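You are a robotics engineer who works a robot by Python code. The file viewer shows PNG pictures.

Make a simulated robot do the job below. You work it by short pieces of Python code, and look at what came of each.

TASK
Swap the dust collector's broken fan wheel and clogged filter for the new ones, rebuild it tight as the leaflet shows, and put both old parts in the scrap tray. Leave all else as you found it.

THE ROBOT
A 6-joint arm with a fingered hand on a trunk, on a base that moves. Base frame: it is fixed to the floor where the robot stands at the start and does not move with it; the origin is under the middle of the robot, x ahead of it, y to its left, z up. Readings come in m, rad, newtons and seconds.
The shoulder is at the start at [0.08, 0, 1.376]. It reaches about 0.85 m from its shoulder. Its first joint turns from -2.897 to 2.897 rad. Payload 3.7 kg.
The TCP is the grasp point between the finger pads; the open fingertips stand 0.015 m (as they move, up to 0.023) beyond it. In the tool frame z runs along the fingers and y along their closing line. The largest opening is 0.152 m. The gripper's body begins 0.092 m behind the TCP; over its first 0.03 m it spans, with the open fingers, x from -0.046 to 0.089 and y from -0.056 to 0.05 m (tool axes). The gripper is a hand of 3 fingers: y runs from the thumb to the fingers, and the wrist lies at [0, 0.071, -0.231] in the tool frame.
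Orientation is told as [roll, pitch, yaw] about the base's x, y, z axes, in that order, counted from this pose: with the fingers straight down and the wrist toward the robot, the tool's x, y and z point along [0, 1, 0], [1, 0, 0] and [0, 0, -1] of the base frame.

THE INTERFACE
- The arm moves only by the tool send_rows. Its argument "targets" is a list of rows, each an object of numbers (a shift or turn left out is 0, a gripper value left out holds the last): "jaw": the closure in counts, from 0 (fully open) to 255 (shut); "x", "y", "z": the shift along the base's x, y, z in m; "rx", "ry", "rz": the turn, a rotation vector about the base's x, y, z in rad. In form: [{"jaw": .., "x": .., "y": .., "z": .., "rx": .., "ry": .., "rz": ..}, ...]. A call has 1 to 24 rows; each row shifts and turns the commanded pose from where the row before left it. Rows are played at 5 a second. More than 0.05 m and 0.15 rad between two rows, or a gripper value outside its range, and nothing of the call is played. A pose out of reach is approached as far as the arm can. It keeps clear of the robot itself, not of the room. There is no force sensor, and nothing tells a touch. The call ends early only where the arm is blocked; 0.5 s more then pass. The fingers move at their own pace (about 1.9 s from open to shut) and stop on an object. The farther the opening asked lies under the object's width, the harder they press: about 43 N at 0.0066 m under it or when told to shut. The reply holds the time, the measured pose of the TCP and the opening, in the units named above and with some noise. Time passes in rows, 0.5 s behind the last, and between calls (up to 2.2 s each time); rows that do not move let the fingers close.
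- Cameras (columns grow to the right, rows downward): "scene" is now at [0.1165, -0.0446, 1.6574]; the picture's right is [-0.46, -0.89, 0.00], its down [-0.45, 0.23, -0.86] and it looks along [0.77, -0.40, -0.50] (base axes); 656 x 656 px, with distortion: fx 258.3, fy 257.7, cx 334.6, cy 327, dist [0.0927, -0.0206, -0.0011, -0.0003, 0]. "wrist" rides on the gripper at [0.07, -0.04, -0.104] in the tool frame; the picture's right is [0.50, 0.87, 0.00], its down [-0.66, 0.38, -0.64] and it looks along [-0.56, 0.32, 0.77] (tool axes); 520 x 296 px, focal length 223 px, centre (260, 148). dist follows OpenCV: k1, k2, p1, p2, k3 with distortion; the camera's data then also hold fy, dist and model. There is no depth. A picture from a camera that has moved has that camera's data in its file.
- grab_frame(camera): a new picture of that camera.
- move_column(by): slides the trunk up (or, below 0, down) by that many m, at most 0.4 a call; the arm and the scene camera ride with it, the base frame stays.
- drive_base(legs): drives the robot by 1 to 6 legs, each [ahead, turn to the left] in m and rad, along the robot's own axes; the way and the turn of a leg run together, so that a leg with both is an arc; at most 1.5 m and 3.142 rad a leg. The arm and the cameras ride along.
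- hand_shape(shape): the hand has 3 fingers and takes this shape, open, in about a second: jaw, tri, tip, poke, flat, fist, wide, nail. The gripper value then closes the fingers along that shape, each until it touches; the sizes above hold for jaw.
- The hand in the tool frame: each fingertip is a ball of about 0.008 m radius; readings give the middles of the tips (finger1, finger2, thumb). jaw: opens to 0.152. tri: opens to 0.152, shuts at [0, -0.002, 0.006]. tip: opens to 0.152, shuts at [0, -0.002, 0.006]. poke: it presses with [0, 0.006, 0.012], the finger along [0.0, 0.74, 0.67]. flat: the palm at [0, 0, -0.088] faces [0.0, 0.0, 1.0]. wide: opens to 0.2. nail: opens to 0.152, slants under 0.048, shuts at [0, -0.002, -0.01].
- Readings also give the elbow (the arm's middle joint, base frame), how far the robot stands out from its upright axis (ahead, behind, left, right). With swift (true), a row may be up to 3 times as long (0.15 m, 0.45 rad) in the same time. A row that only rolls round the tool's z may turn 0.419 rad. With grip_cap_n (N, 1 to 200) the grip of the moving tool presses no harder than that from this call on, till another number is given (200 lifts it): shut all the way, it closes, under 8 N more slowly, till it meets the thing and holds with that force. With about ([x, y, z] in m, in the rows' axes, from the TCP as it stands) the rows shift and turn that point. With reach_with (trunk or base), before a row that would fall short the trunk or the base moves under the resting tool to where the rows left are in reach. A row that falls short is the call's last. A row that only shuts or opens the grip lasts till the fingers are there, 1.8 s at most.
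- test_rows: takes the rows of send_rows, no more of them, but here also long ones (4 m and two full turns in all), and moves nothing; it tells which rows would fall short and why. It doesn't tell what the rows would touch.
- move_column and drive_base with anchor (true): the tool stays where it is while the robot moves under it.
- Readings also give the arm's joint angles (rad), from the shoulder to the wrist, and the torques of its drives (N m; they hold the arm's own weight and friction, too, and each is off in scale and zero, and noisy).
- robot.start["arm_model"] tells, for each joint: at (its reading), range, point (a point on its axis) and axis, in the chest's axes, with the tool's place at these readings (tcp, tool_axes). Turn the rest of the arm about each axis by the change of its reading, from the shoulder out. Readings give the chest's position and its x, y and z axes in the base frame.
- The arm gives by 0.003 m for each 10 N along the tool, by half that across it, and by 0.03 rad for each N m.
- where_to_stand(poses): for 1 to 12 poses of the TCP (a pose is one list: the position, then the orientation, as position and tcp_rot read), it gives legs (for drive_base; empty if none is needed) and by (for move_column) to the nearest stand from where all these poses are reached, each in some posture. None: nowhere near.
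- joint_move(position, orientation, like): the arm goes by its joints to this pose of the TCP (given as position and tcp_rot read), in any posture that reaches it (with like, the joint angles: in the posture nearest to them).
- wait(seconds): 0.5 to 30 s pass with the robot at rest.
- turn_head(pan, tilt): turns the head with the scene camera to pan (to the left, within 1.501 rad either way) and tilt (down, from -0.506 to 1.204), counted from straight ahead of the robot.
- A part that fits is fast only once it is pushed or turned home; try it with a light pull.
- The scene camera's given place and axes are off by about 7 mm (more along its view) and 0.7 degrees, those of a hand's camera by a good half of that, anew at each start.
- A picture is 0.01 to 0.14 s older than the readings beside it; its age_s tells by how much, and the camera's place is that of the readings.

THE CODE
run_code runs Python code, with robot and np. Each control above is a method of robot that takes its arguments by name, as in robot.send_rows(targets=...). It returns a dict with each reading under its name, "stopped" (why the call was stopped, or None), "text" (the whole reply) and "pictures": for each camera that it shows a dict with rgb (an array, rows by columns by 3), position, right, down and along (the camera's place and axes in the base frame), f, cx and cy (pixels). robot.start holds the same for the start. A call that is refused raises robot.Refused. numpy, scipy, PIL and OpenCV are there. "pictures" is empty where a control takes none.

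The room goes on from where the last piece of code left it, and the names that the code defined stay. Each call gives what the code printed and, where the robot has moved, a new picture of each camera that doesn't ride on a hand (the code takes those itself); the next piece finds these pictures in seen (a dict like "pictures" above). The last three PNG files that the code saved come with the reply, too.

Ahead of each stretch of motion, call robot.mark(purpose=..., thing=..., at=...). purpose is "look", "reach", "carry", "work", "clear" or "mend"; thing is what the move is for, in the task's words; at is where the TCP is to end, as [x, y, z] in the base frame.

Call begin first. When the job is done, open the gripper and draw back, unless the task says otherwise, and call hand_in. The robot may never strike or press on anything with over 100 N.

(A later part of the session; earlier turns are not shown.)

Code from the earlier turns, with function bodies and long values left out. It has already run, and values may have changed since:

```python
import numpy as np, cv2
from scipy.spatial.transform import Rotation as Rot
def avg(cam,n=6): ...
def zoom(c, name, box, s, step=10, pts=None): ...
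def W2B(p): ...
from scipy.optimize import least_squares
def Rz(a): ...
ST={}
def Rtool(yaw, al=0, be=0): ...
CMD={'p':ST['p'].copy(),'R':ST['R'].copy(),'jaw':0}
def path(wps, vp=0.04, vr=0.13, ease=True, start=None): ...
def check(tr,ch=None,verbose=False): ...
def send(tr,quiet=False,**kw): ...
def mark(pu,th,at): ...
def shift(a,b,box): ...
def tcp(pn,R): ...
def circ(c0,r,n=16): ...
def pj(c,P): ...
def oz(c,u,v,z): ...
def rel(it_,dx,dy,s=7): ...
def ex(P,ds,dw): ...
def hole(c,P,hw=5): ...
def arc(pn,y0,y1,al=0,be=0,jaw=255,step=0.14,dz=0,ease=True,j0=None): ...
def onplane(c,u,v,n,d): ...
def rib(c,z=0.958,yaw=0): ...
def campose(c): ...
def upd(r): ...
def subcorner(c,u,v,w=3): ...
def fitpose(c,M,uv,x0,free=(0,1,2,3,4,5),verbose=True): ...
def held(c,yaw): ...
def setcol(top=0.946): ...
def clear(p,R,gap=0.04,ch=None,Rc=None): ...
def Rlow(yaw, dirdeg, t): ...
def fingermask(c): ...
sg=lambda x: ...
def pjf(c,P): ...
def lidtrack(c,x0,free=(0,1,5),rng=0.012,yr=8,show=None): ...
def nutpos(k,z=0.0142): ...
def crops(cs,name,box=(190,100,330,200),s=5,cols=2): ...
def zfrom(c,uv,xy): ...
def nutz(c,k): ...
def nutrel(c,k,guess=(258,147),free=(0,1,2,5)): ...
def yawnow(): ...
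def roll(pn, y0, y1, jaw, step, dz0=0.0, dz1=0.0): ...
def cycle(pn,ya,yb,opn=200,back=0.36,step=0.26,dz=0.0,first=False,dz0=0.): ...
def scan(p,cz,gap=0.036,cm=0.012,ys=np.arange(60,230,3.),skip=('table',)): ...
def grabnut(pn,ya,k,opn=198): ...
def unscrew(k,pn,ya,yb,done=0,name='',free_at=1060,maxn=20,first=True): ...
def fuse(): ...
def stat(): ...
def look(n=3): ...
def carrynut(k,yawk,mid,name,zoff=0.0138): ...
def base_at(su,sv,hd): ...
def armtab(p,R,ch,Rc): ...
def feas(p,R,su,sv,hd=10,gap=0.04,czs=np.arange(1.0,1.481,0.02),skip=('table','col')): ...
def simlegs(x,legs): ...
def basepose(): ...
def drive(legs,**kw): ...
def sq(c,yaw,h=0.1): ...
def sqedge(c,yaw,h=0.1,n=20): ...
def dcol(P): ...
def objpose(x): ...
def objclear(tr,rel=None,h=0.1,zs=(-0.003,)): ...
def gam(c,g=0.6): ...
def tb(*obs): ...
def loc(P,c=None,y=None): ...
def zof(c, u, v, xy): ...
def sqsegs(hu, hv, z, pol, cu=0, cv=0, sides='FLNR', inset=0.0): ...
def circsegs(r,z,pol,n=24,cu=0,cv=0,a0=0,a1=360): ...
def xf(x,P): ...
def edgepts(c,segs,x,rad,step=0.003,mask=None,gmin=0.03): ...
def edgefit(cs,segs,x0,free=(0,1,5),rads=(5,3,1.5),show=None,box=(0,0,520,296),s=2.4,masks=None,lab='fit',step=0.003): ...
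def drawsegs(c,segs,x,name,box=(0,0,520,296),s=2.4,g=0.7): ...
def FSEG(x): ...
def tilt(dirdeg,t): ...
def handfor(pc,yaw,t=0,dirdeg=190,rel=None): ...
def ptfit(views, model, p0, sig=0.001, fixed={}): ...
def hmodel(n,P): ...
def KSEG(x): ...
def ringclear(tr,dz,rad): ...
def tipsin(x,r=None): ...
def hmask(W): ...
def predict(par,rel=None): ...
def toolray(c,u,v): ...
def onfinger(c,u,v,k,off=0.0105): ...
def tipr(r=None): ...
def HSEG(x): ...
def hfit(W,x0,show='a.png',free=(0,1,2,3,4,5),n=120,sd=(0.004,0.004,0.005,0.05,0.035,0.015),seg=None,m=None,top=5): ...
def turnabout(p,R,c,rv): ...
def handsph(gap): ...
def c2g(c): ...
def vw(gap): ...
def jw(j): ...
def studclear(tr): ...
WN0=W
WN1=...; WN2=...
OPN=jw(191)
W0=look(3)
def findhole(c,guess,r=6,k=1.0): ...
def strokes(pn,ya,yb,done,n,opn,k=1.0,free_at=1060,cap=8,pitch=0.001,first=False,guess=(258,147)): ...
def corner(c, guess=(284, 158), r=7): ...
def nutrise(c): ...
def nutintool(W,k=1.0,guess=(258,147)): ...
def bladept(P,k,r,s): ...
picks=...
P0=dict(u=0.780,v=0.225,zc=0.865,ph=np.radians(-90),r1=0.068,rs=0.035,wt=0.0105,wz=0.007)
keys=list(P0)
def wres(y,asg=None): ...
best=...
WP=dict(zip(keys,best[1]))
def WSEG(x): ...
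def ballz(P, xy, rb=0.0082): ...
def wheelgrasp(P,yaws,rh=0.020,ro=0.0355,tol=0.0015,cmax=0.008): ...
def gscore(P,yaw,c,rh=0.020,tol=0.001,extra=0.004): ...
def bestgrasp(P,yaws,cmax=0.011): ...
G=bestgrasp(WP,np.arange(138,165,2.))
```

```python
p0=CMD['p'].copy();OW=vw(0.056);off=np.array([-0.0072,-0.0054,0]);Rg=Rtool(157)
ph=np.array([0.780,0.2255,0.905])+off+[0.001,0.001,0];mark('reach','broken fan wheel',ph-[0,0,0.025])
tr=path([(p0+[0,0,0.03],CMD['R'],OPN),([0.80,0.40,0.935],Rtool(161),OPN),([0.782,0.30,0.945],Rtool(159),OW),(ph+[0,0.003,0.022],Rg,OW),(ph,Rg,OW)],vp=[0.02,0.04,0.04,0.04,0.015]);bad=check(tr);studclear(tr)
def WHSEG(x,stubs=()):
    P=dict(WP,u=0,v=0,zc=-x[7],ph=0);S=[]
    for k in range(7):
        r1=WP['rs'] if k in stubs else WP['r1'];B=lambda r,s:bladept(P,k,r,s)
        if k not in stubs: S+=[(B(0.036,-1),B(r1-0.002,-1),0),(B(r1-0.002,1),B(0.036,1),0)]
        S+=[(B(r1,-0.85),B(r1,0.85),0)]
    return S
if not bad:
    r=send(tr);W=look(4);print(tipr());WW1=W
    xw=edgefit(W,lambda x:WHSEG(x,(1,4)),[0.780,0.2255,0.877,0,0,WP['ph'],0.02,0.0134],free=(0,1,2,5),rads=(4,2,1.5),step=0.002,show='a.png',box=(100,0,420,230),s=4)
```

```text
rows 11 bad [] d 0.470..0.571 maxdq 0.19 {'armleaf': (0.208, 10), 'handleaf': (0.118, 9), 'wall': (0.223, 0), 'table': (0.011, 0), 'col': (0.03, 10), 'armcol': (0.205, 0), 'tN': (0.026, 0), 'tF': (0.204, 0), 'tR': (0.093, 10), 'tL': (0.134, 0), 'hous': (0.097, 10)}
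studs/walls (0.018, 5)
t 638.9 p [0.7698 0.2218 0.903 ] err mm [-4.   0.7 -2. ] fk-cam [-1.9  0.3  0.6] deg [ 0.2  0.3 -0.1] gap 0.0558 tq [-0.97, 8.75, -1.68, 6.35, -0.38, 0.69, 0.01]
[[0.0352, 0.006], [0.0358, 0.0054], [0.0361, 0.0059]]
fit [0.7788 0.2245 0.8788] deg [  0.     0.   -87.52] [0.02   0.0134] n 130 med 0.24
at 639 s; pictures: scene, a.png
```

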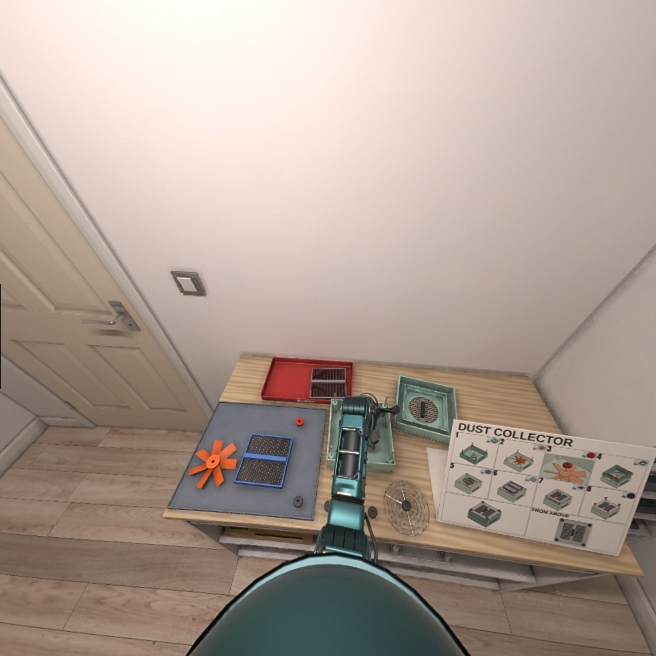

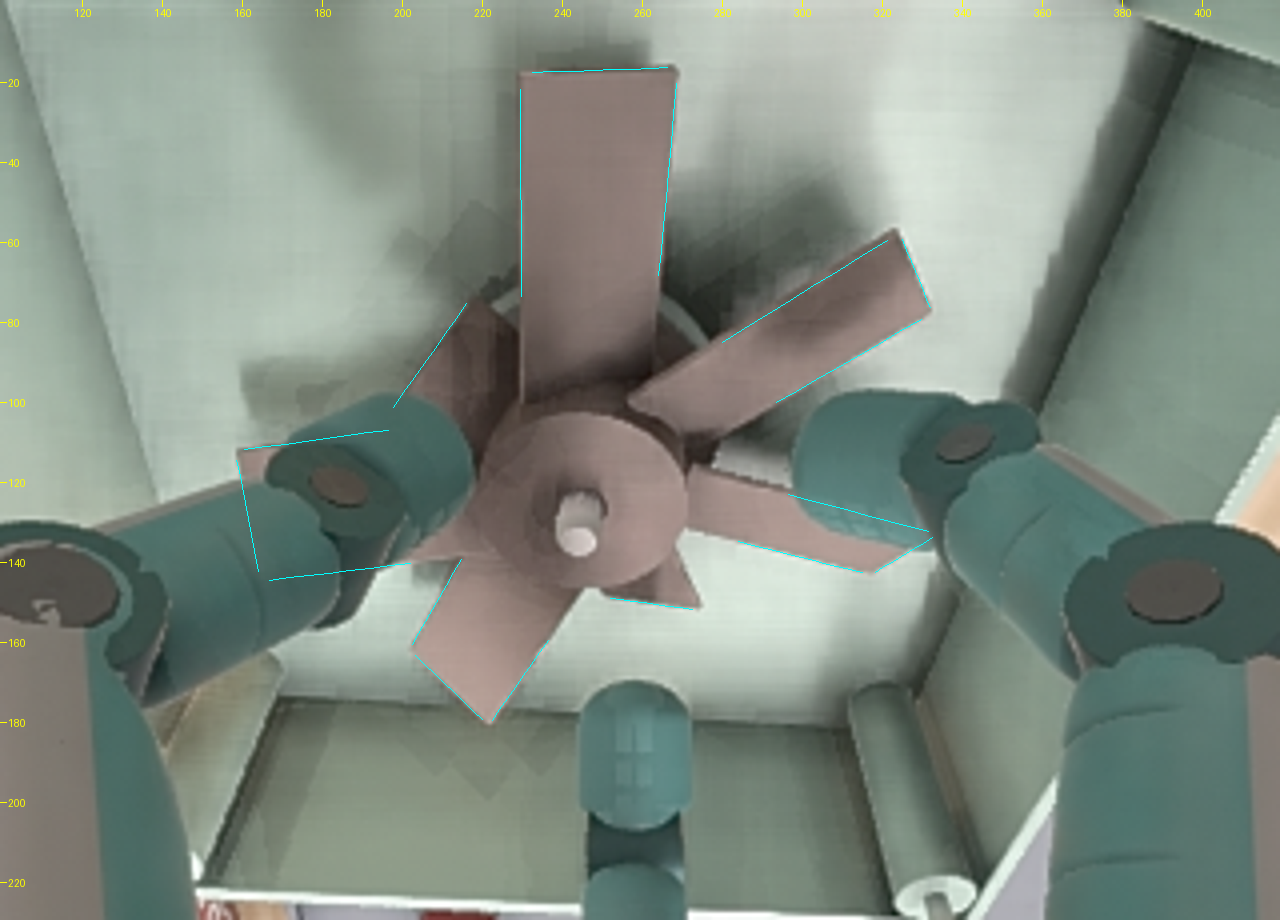

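```python
print('shaft top',zof(W,244,134,xw[:2]),'hub near edge',oz(W,245.5,102.5,0.878),'far',oz(W,244,146.5,0.878),'sides',oz(W,219.5,123,0.878),oz(W,271.5,125,0.878))
tgt=xw[:3]+off+[0,0,0.0029];pg=CMD['p']+(tgt-ST['pm'])+[0,-0.0007,0];print(pg)
r=send(path([(pg+[0,0,0.011],Rg,OW),(pg,Rg,OW)],vp=[0.008,0.005]));W=look(3)
xw=edgefit(W,lambda x:WHSEG(x,(1,4)),xw,free=(0,1,2,5),rads=(4,2,1.5),step=0.002,show='a.png',box=(100,0,420,230),s=4);print(ST['pm']-xw[:3],np.round(tipsin(np.r_[xw[:3],0,0,0]),4))
```

```text
shaft top (np.float64(0.8858), np.float64(0.4)) hub near edge [0.77996349 0.20467759 0.878     ] far [0.77806879 0.24213709 0.878     ] sides [0.79668431 0.22278802 0.878     ] [0.7603524  0.22017813 0.878     ]
[0.77554098 0.21768811 0.88368938]
t 640.2 p [0.7727 0.2183 0.8826] err mm [-2.9  0.6 -1.1] fk-cam [-1.8 -0.8  0.6] deg [ 0.3  0.3 -0.2] gap 0.0558 tq [-1.12, 8.87, -1.64, 6.51, -0.27, 0.67, -0.07]
fit [0.7784 0.2241 0.8788] deg [  0.     0.   -87.58] [0.02   0.0134] n 127 med 0.24
[-0.005732   -0.00586045  0.0037999 ] [[-0.034  -0.0268 -0.0021]
 [-0.0108  0.0296 -0.0014]
 [ 0.0279 -0.0189 -0.0023]]
at 640 s; pictures: scene, a.png
```

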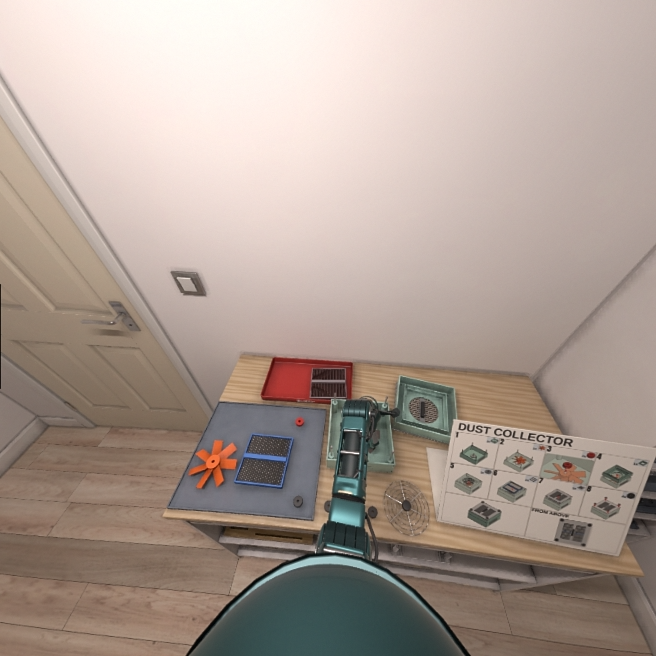

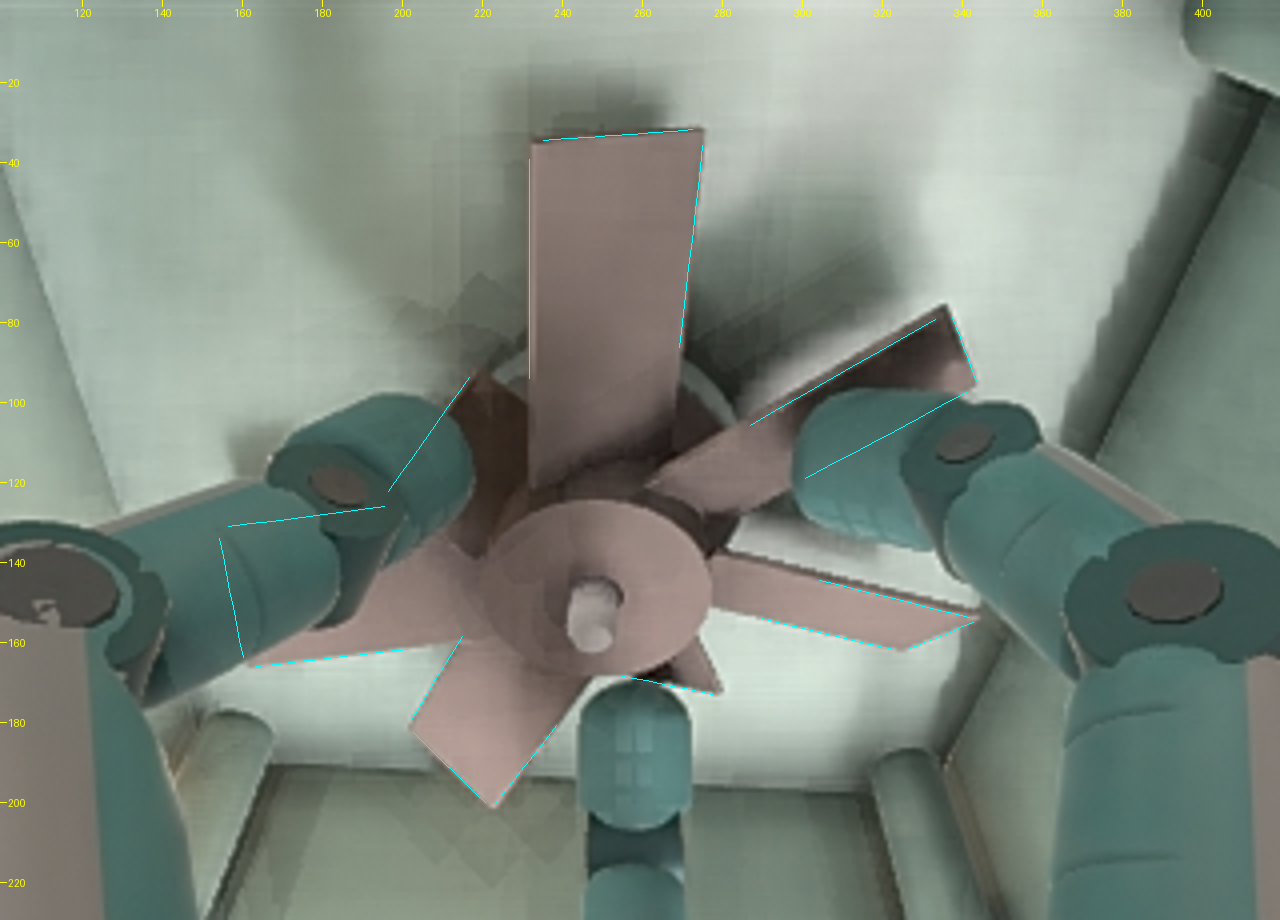

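```python
pg=pg+[-0.0008,0,-0.003]
r=send([(pg,Rg,OW)]);W=look(2)
xw=edgefit(W,lambda x:WHSEG(x,(1,4)),xw,free=(0,1,2,5),rads=(3,2,1.5),step=0.002);print(np.round(tipsin(np.r_[xw[:3],0,0,0]),4))
r=send([(pg,Rg,255)]*6,grip_cap_n=8);W=look(3)
xw=edgefit(W,lambda x:WHSEG(x,(1,4)),xw,free=(0,1,2,3,4,5),rads=(3,2,1.5),step=0.002,show='a.png',box=(100,0,420,230),s=4);T=tipsin(np.r_[xw[:3],0,0,0]);print(np.round(T,4),np.hypot(T[:,0],T[:,1]),tipr())
```

```text
t 640.7 p [0.7728 0.2182 0.8794] err mm [-2.   0.5 -1.2] fk-cam [-2.5 -0.5  1.2] deg [ 0.1  0.2 -0.1] gap 0.0558 tq [-1.42, 9.13, -1.5, 6.61, -0.32, 0.61, 0.03]
fit [0.7793 0.2237 0.8763] deg [  0.     0.   -88.55] [0.02   0.0134] n 38 med 0.40
[[-0.0348 -0.0265 -0.0028]
 [-0.0117  0.03   -0.0021]
 [ 0.0271 -0.0185 -0.0029]]
t 642.6 p [0.7727 0.2207 0.8822] err mm [-2.1  3.   1.5] fk-cam [0.1 1.  0.2] deg [ 0.6  0.1 -0.1] gap 0.0389 tq [0.37, 7.85, -1.59, 5.64, -1.21, 0.61, -0.33]
fit [0.7795 0.2231 0.8768] deg [ -1.78  -1.44 -88.41] [0.02   0.0134] n 40 med 0.32
[[-0.0232 -0.0142 -0.0005]
 [-0.0096  0.0244 -0.002 ]
 [ 0.028  -0.0169 -0.0023]] [0.0271927  0.02619548 0.03273329] [[0.0202, 0.0058], [0.0269, 0.0076], [0.0378, 0.0075]]
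at 643 s; pictures: scene, a.png
```

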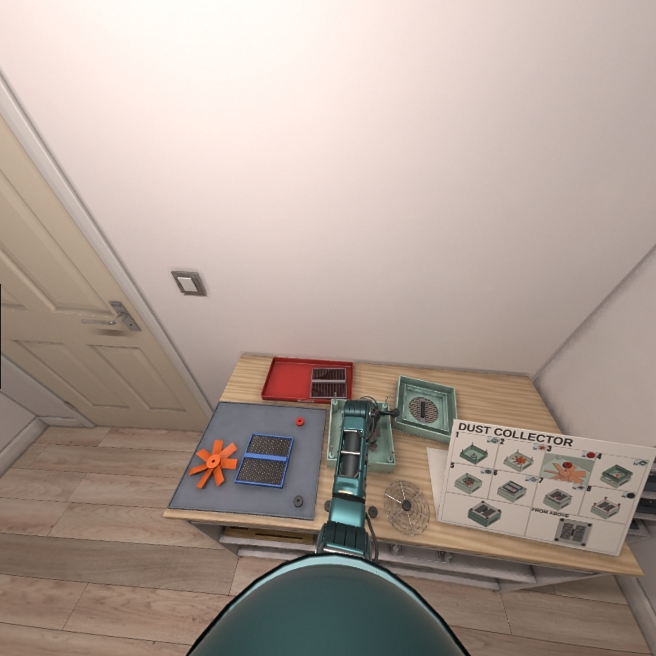

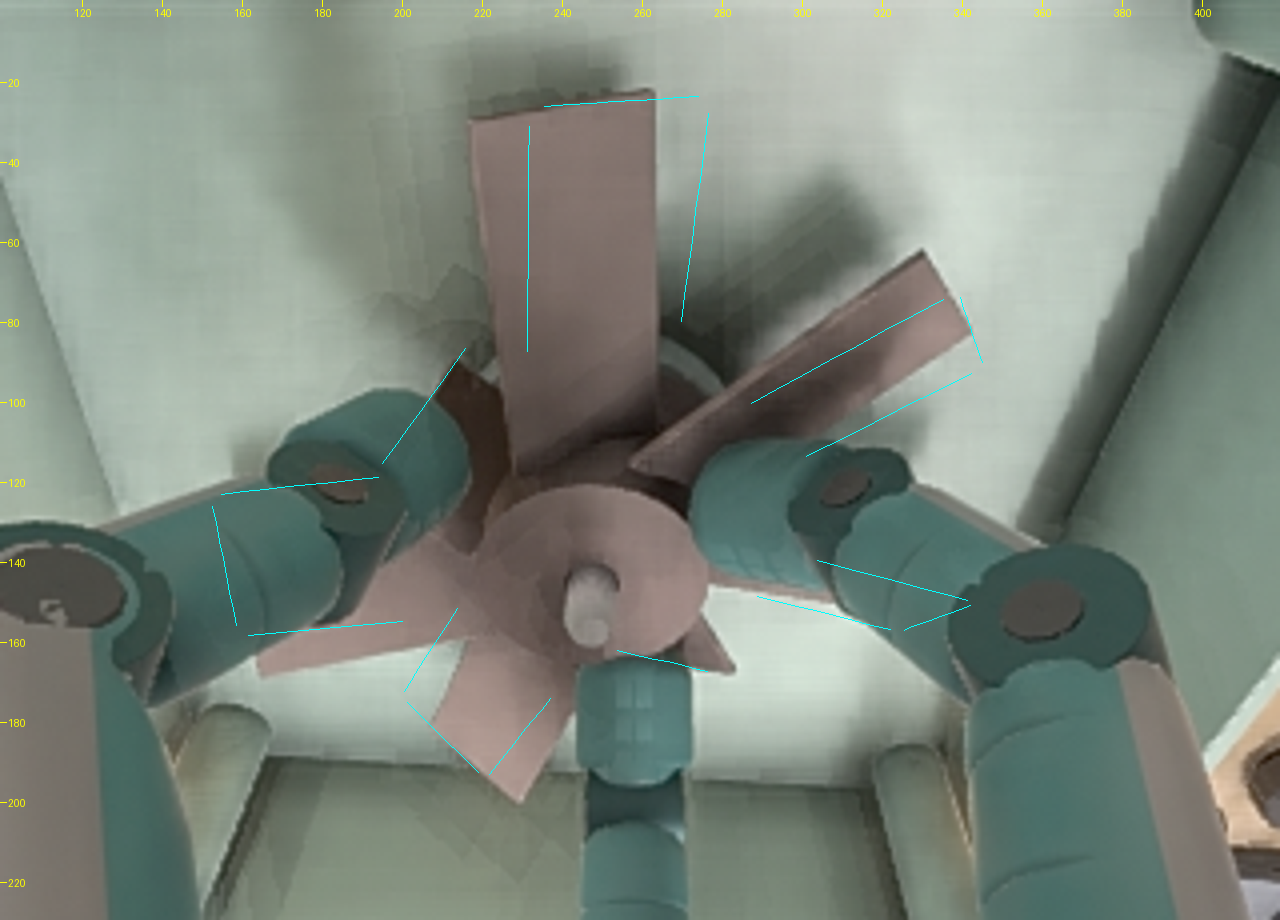

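```python
mark('carry','broken fan wheel',[0.975,0.49,0.87])
def wfit(W,x0,stubs=(),show='a.png',sd=(0.002,0.002,0.003,0.05,0.05,0.08),free=(0,1,2,3,4,5),n=150,box=(60,0,460,260),s=3.2,a0=None):
    a0=np.degrees(np.arctan2(*(W2B(W['position'])-x0[:3])[1::-1]))
    def seg(x):
        yaw=np.degrees(Rot.from_rotvec(x[3:6]).as_euler('ZYX')[0])
        return WHSEG(x,stubs)+circsegs(x[6],0,1,n=8,a0=a0-yaw-60,a1=a0-yaw+60)
    m=fingermask(W);rs=np.random.RandomState(1);C=[];sd=np.array(sd)*[i in free for i in range(6)]
    import io,contextlib
    for i in range(n):
        y=np.array(x0,float);e=rs.randn(6)*sd*(i>0);y[:3]+=e[:3];y[3:6]=(Rot.from_rotvec(e[3:])*Rot.from_rotvec(y[3:6])).as_rotvec();C.append((len(edgepts(W,seg(y),y,2.5,0.006,m,gmin=0.15)),i,y))
    C.sort(key=lambda t:-t[0]);B=[]
    for _,i,y in C[:6]:
        with contextlib.redirect_stdout(io.StringIO()):
            try: y=edgefit(W,seg,y,free=free,rads=(6,3,2),masks=[m],step=0.004)
            except Exception: continue
        B.append((len(edgepts(W,seg(y),y,1.25,0.002,m,gmin=0.1)),i,y))
    B.sort(key=lambda t:-t[0])
    y=edgefit(W,seg,B[0][2],free=free,rads=(1.5,1),masks=[m],show=show,step=0.002,box=box,s=s,lab='wheel');Ro=Rot.from_rotvec(y[3:6])
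    print('  axis',np.round(Ro.as_matrix()[:,2],3),'yaw %.1f'%np.degrees(Ro.as_euler('ZYX')[0]));return y
r=send(path([(pg+[0,0,0.007],Rg,255)],vp=0.003));W=look(3)
xw=wfit(W,np.r_[0.779,0.2245,0.879,0,0,np.radians(-82),0.0188,0.0112],(1,4));T=tipsin(xw);print(np.round(T,4),np.hypot(T[:,0],T[:,1]),tipr())
```

```text
t 643.8 p [0.773  0.2208 0.8874] err mm [-1.8  3.1 -0.3] fk-cam [-0.5  0.9  1.4] deg [ 0.5  0.3 -0.1] gap 0.0376 tq [-0.06, 10.18, -1.57, 7.41, -1.37, 0.64, -0.35]
wheel [0.7795 0.2233 0.8808] deg [ -0.35   0.68 -83.  ] [0.0188 0.0112] n 116 med 0.25
  axis [ 0.012 -0.003  1.   ] yaw -83.0
[[ 0.01   -0.0205  0.0014]
 [-0.0227 -0.0062 -0.0019]
 [ 0.0203  0.0261 -0.0009]] [0.02279614 0.02349321 0.03304362] [[0.0161, 0.0049], [0.0242, 0.0085], [0.0378, 0.0075]]
at 644 s; pictures: scene, a.png
```

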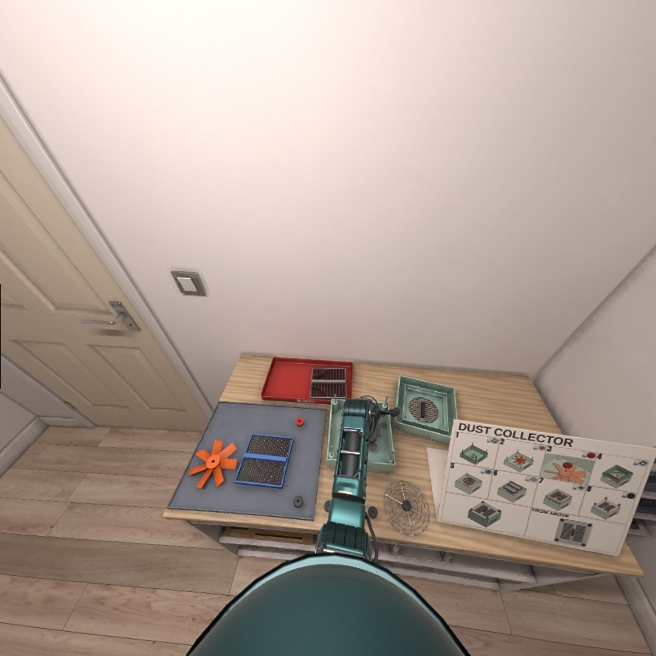

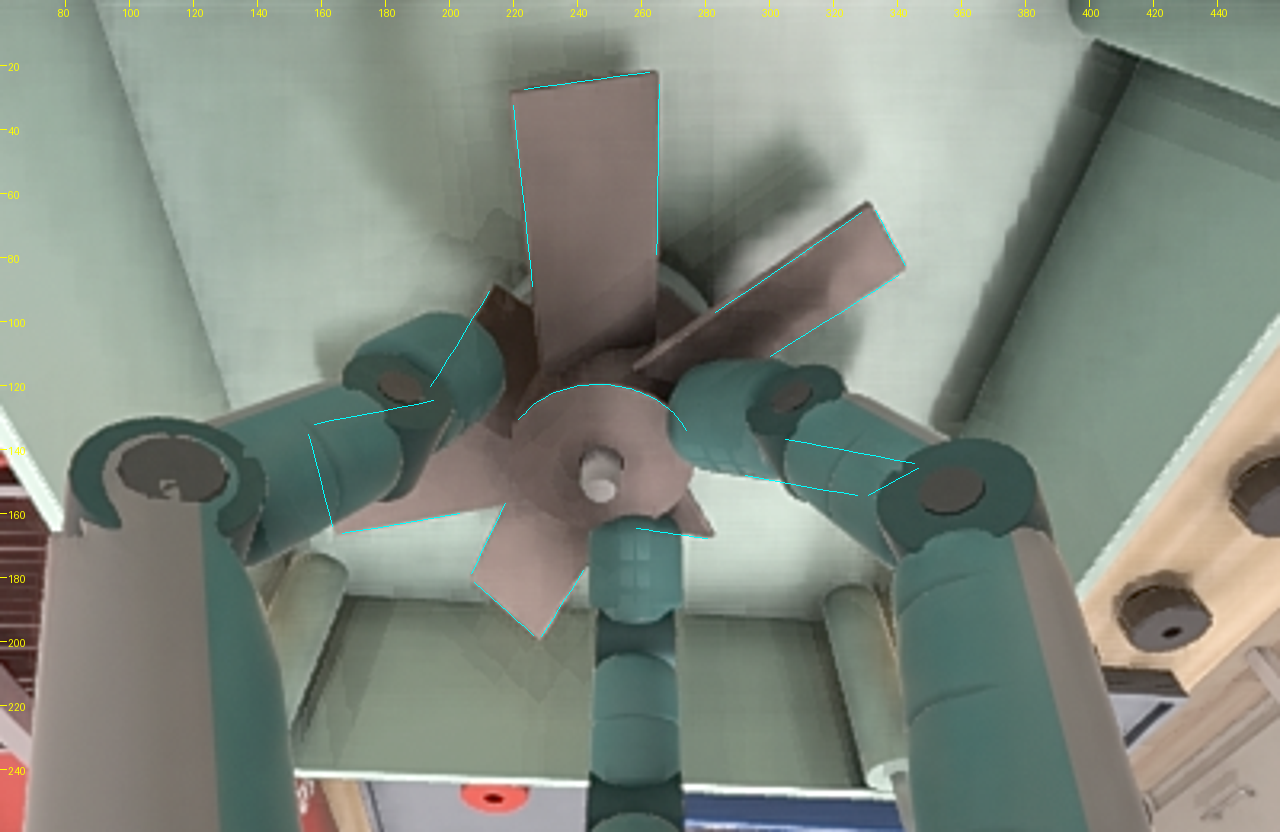

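```python
mark('mend','broken fan wheel',pg+[0,0,0.003])
r=send([(pg+[0,0,0.003],Rg,255),(pg+[0,0,0.003],Rg,OW)]);W=look(3)
xw=wfit(W,np.r_[0.779,0.2245,0.877,0,0,np.radians(-83),0.0188,0.0112],(1,4),free=(0,1,2,5));print(ST['pm']-xw[:3],tipr())
P=dict(WP,ph=xw[5])
import functools
gscore=functools.partial(gscore,rh=0.0188) if not isinstance(gscore,functools.partial) else gscore
G=bestgrasp(P,np.arange(154,165,1.))
for g in G[:5]: print(g[1:])
print('now',gscore(P,157,(ST['pm']-xw[:3])[:2]))
```

```text
t 645.5 p [0.7738 0.2182 0.8822] err mm [-1.   0.6 -1.5] fk-cam [-0.5  0.1  0.2] deg [ 0.1  0.3 -0.1] gap 0.0567 tq [-1.53, 9.43, -1.49, 7.09, -0.3, 0.63, 0.05]
wheel [0.7801 0.2232 0.8761] deg [  0.     0.   -83.88] [0.0188 0.0112] n 140 med 0.24
  axis [ 0. -0.  1.] yaw -83.9
[-0.00635705 -0.00498029  0.00611284] [[0.0356, 0.0058], [0.0375, 0.0055], [0.0379, 0.0075]]
(np.float64(162.0), np.float64(-0.007), np.float64(-0.006), (np.float64(0.01116776547267405), array([0.0112, 0.0109, 0.0112]), array([ 0., 18., 17.]), array([0.0171, 0.0294, 0.0299]), np.float64(0.03389834554788532)))
(np.float64(163.0), np.float64(-0.007), np.float64(-0.007), (np.float64(0.011328194356272565), array([0.0111, 0.0113, 0.0111]), array([ 1., 19., 19.]), array([0.0164, 0.0302, 0.0295]), np.float64(0.034170014075351945)))
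(np.float64(161.0), np.float64(-0.007), np.float64(-0.006), (np.float64(0.011517589060050584), array([0.0115, 0.0115, 0.0113]), array([ 0., 18., 18.]), array([0.0171, 0.0296, 0.0297]), np.float64(0.03373421166718715)))
(np.float64(164.0), np.float64(-0.007), np.float64(-0.007), (np.float64(0.011672438864304009), array([0.0113, 0.0117, 0.0114]), array([ 0., 19., 19.]), array([0.0164, 0.03  , 0.0296]), np.float64(0.033992107799798874)))
(np.float64(160.0), np.float64(-0.007), np.float64(-0.006), (np.float64(0.012026655005820576), array([0.0119, 0.012 , 0.0119]), array([ 0., 18., 18.]), array([0.0171, 0.0298, 0.0296]), np.float64(0.03376754210305202)))
now (np.float64(0.013903017317734787), array([0.0131, 0.0139, 0.0123]), array([ 0., 15., 16.]), array([0.0182, 0.0295, 0.0292]), np.float64(0.03354264941691944))
at 645 s; pictures: scene, a.png
```

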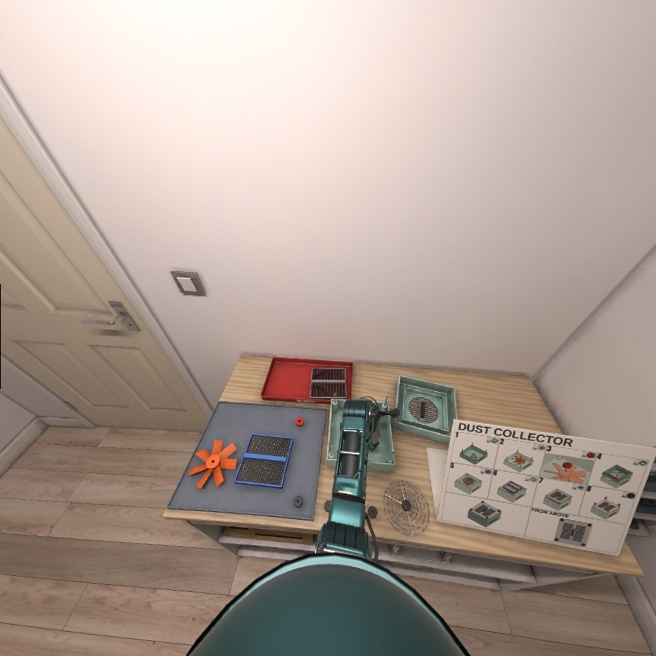

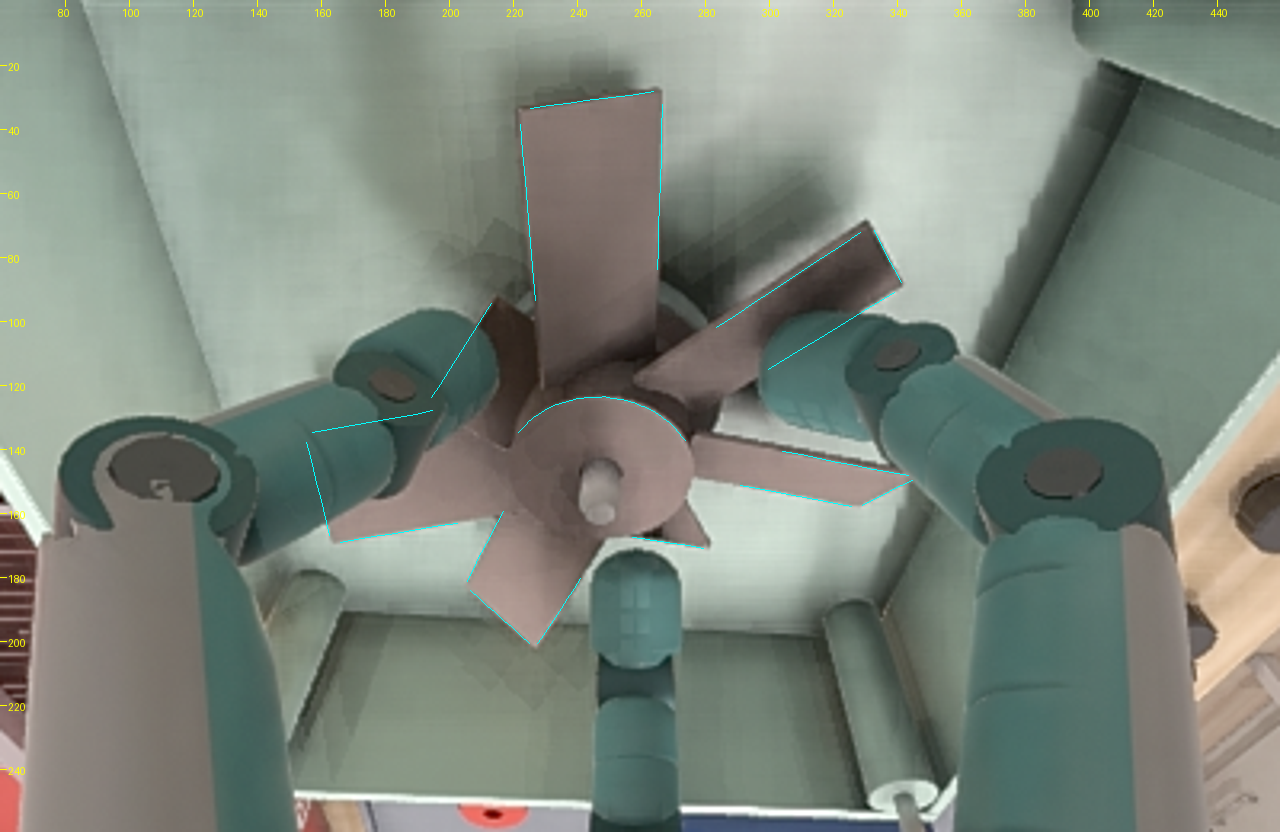

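```python
import inspect
W=look();zoom(gam(W),'a.png',(0,0,520,296),2.4,20)
S=avg('scene',3);zoom(S,'b.png',(100,100,560,500),2.2,20)
stat();print(tipr(),ST['pm'])
```

```text
t 645.5 p [0.7738 0.2182 0.8822] err mm [-1.   0.6 -1.5] fk-cam [-0.5  0.1  0.2] deg [ 0.1  0.3 -0.1] gap 0.0567 tq [-1.53, 9.43, -1.49, 7.09, -0.3, 0.63, 0.05]
[[0.0356, 0.0058], [0.0375, 0.0055], [0.0379, 0.0075]] [0.77375981 0.2182482  0.88217646]
at 645 s; pictures: a.png, b.png
```

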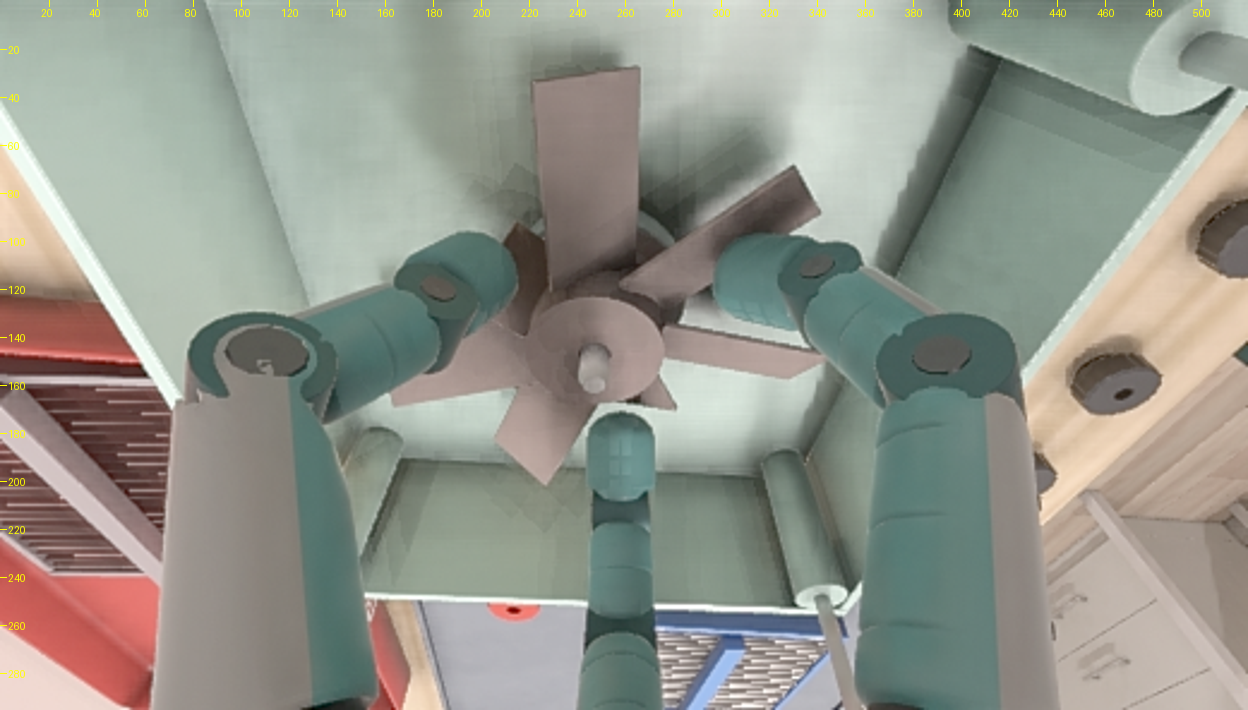

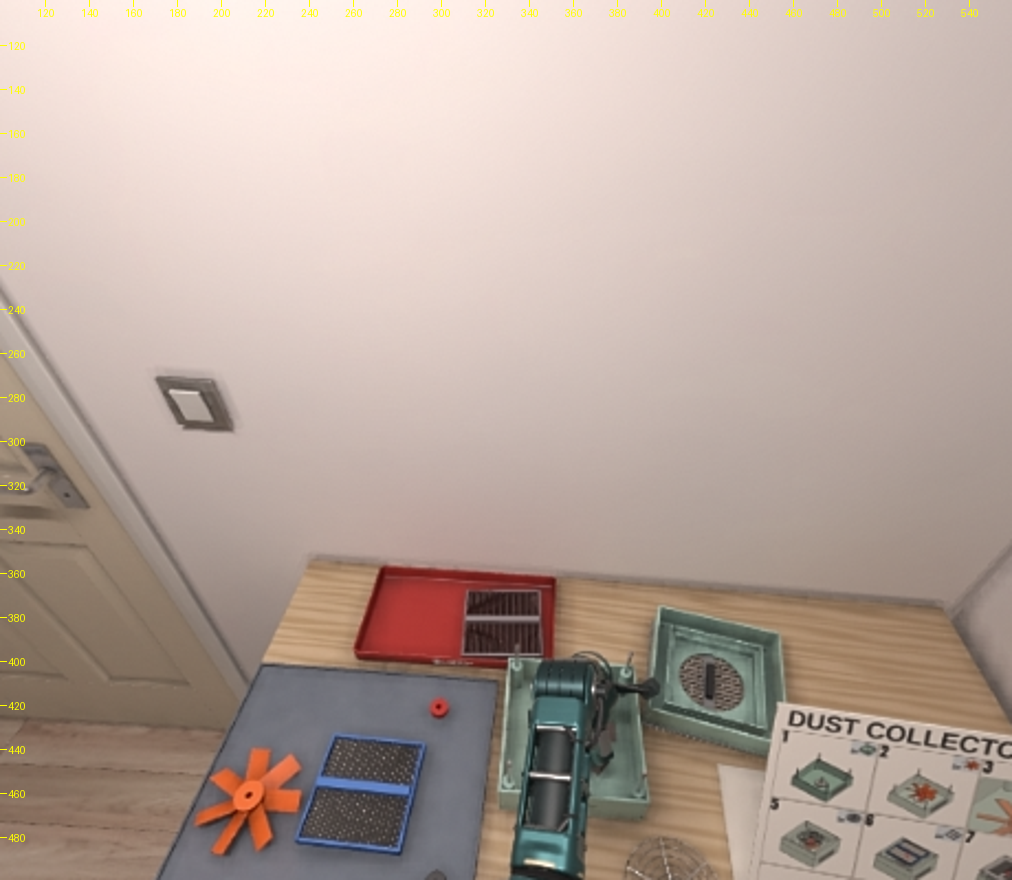

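```python
xw=wfit(W,xw,stubs=(1,4),free=(0,1,2,5))
P=dict(WP,ph=xw[5])
print('off',ST['pm']-xw[:3])
for b in bestgrasp(P,range(150,166,3)): print(b)
print(gscore(P,162,(-0.007,-0.006)))
```

```text
wheel [0.7801 0.2232 0.876 ] deg [  0.     0.   -83.89] [0.0188 0.0112] n 140 med 0.25
  axis [ 0. -0.  1.] yaw -83.9
off [-0.00635562 -0.00498704  0.00613184]
(np.float64(0.012090879516376761), 162, np.float64(-0.007), np.float64(-0.006), (np.float64(0.011168925070647474), array([0.0111, 0.0109, 0.0112]), array([ 0., 18., 17.]), array([0.0171, 0.0294, 0.0299]), np.float64(0.03389834554788532)))
(np.float64(0.013013158260958098), 165, np.float64(-0.007), np.float64(-0.007), (np.float64(0.012023208767296931), array([0.0116, 0.012 , 0.0117]), array([ 0., 19., 19.]), array([0.0164, 0.0298, 0.0298]), np.float64(0.03381317442437928)))
(np.float64(0.013453494525421378), 159, np.float64(-0.007), np.float64(-0.006), (np.float64(0.01253154007969209), array([0.0122, 0.0125, 0.0124]), array([ 1., 17., 18.]), array([0.0171, 0.0299, 0.0294]), np.float64(0.03393147561559395)))
(np.float64(0.013700460717463926), 150, np.float64(0.008), np.float64(-0.005), (np.float64(0.012757062604258265), array([0.0125, 0.0128, 0.0121]), array([18., 18.,  1.]), array([0.0294, 0.0301, 0.0169]), np.float64(0.03405374223544258)))
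(np.float64(0.014683536906114498), 156, np.float64(-0.007), np.float64(-0.006), (np.float64(0.01376158246038521), array([0.013 , 0.0138, 0.0137]), array([ 2., 17., 18.]), array([0.0171, 0.0304, 0.0289]), np.float64(0.0344167694564298)))
(np.float64(0.014783437192324767), 153, np.float64(0.008), np.float64(-0.004), (np.float64(0.01388901000132485), array([0.0129, 0.0139, 0.0135]), array([17., 17.,  0.]), array([0.0297, 0.0295, 0.0174]), np.float64(0.03367475846687354)))
(np.float64(0.01116892507064747), array([0.0111, 0.0109, 0.0112]), array([ 0., 18., 17.]), array([0.0171, 0.0294, 0.0299]), np.float64(0.03389834554788532))
at 645 s; pictures: a.png
```

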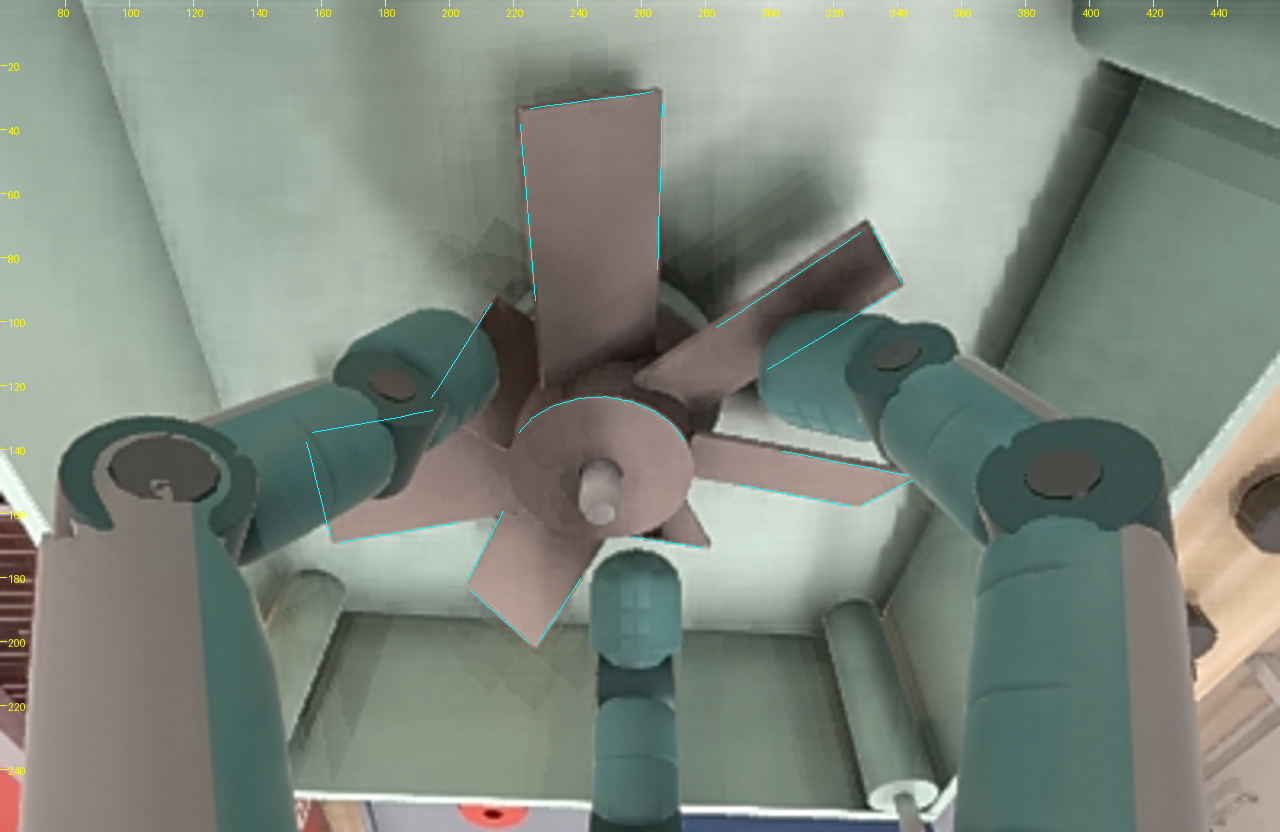

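```python
pt=xw[:3]+[-0.007,-0.006,0.0058]
pc=CMD['p']+(pt-ST['pm'])
R=Rtool(162)
mark('reach','broken fan wheel',pt)
tr=[(pc,R,OW)]+[(pc,R,255)]*5
check(tr)
send(tr,grip_cap_n=8)
W=look();print(tipr())
xw2=wfit(W,xw,stubs=(1,4),free=(0,1,2,3,4,5))
print(np.round(tipsin(xw2),4),np.round(np.linalg.norm(tipsin(xw2)[:,:2],axis=1),4))
```

```text
rows 6 bad [] d 0.501..0.501 maxdq 0.00 {'armleaf': (0.195, 0), 'handleaf': (0.116, 0), 'wall': (0.257, 0), 'table': (0.033, 0), 'col': (0.008, 0), 'armcol': (0.193, 0), 'tN': (0.082, 0), 'tF': (0.249, 0), 'tR': (0.082, 0), 'tL': (0.335, 0), 'hous': (0.089, 0)}
t 647.3 p [0.7716 0.2177 0.8816] err mm [-2.5  1.  -1.8] fk-cam [-0.1 -1.1 -0.5] deg [ 0.1  0.4 -0.1] gap 0.0388 tq [-1.13, 8.9, -1.63, 6.49, -0.16, 0.6, 0.01]
[[0.0149, 0.0063], [0.0288, 0.0064], [0.0336, 0.0057]]
wheel [0.7793 0.2243 0.8763] deg [ 3.000e-02 -7.100e-01 -7.564e+01] [0.0188 0.0112] n 121 med 0.24
  axis [-0.009  0.007  1.   ] yaw -75.6
[[ 0.0118 -0.0221 -0.0009]
 [-0.0243 -0.008  -0.0007]
 [ 0.0226  0.0191 -0.001 ]] [0.025  0.0256 0.0296]
at 647 s; pictures: scene, a.png
```

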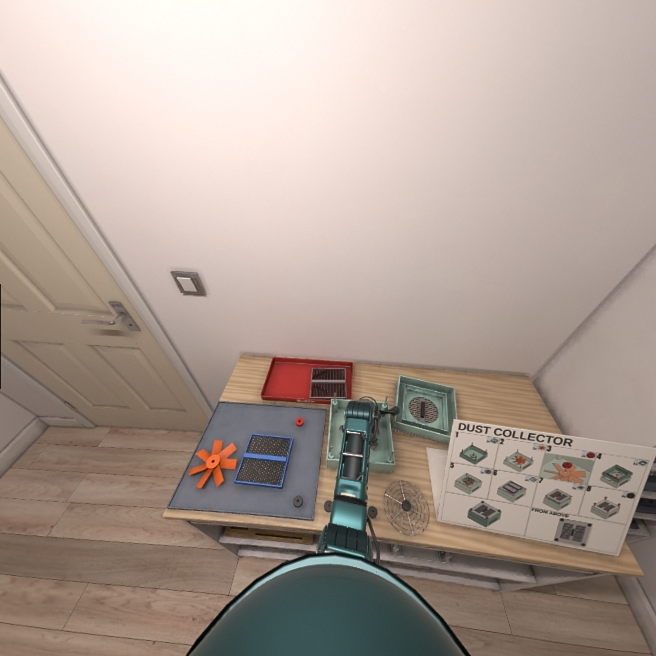

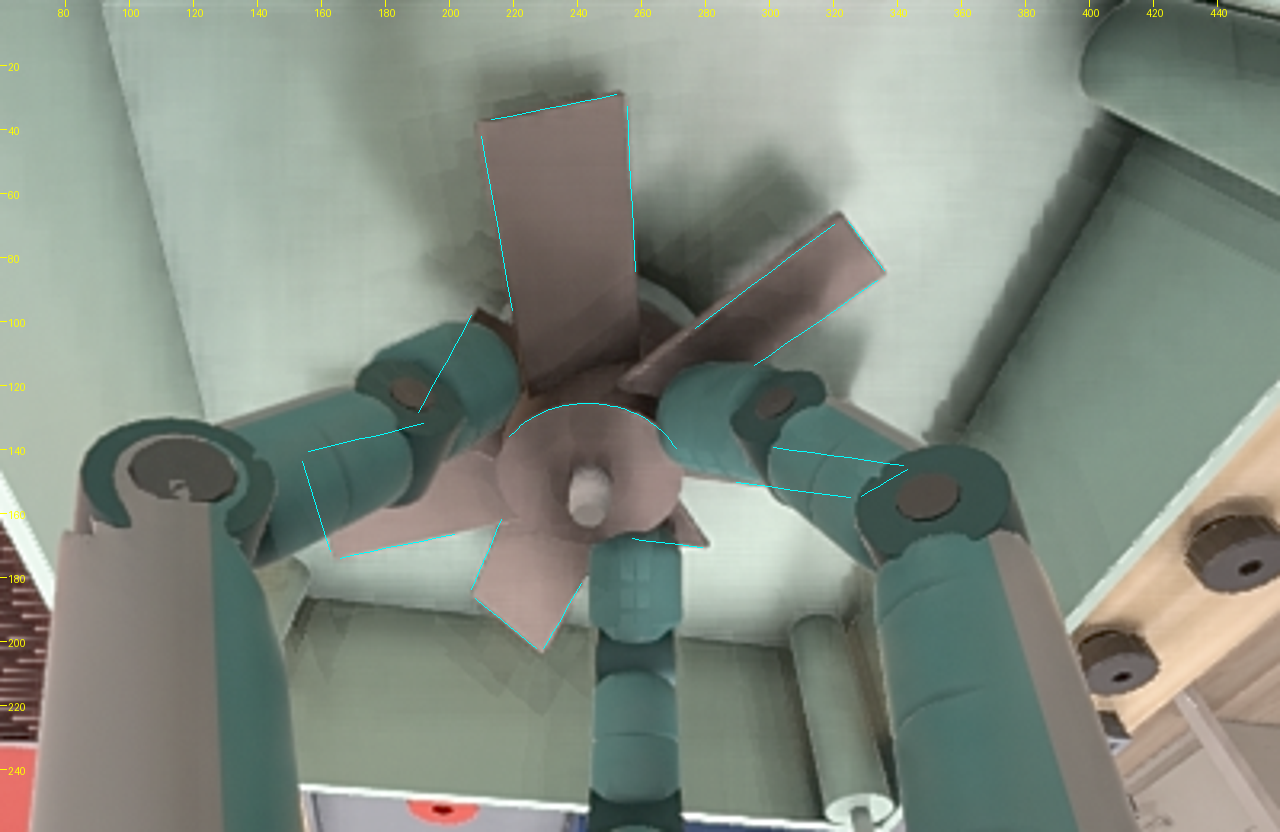

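```python
mark('carry','broken fan wheel',[0.972,0.49,0.87])
p0=CMD['p'].copy()
send([(p0+[0,0,z],R,255) for z in (0.004,0.009,0.015)],grip_cap_n=8)
W=look();print(tipr())
x0=xw2.copy();x0[2]+=0.013
xw3=wfit(W,x0,stubs=(1,4),free=(0,1,2,3,4,5))
print(np.round(tipsin(xw3),4),np.round(np.linalg.norm(tipsin(xw3)[:,:2],axis=1),4))
```

```text
t 648.4 p [0.7714 0.2172 0.8957] err mm [-2.7  0.5 -2.6] fk-cam [-1.4  0.6 -0.6] deg [ 0.1  0.4 -0.1] gap 0.0362 tq [-0.51, 11.34, -1.49, 8.48, -0.77, 1.25, -0.1]
[[0.0118, 0.0046], [0.0258, 0.006], [0.0289, 0.0055]]
wheel [0.7804 0.2237 0.8886] deg [ -2.79   2.3  -76.24] [0.0188 0.0112] n 110 med 0.23
  axis [0.057 0.013 0.998] yaw -76.3
[[ 0.0097 -0.0209  0.0014]
 [-0.0217 -0.0096  0.0007]
 [ 0.0195  0.014   0.0023]] [0.023  0.0237 0.024 ]
at 648 s; pictures: scene, a.png
```

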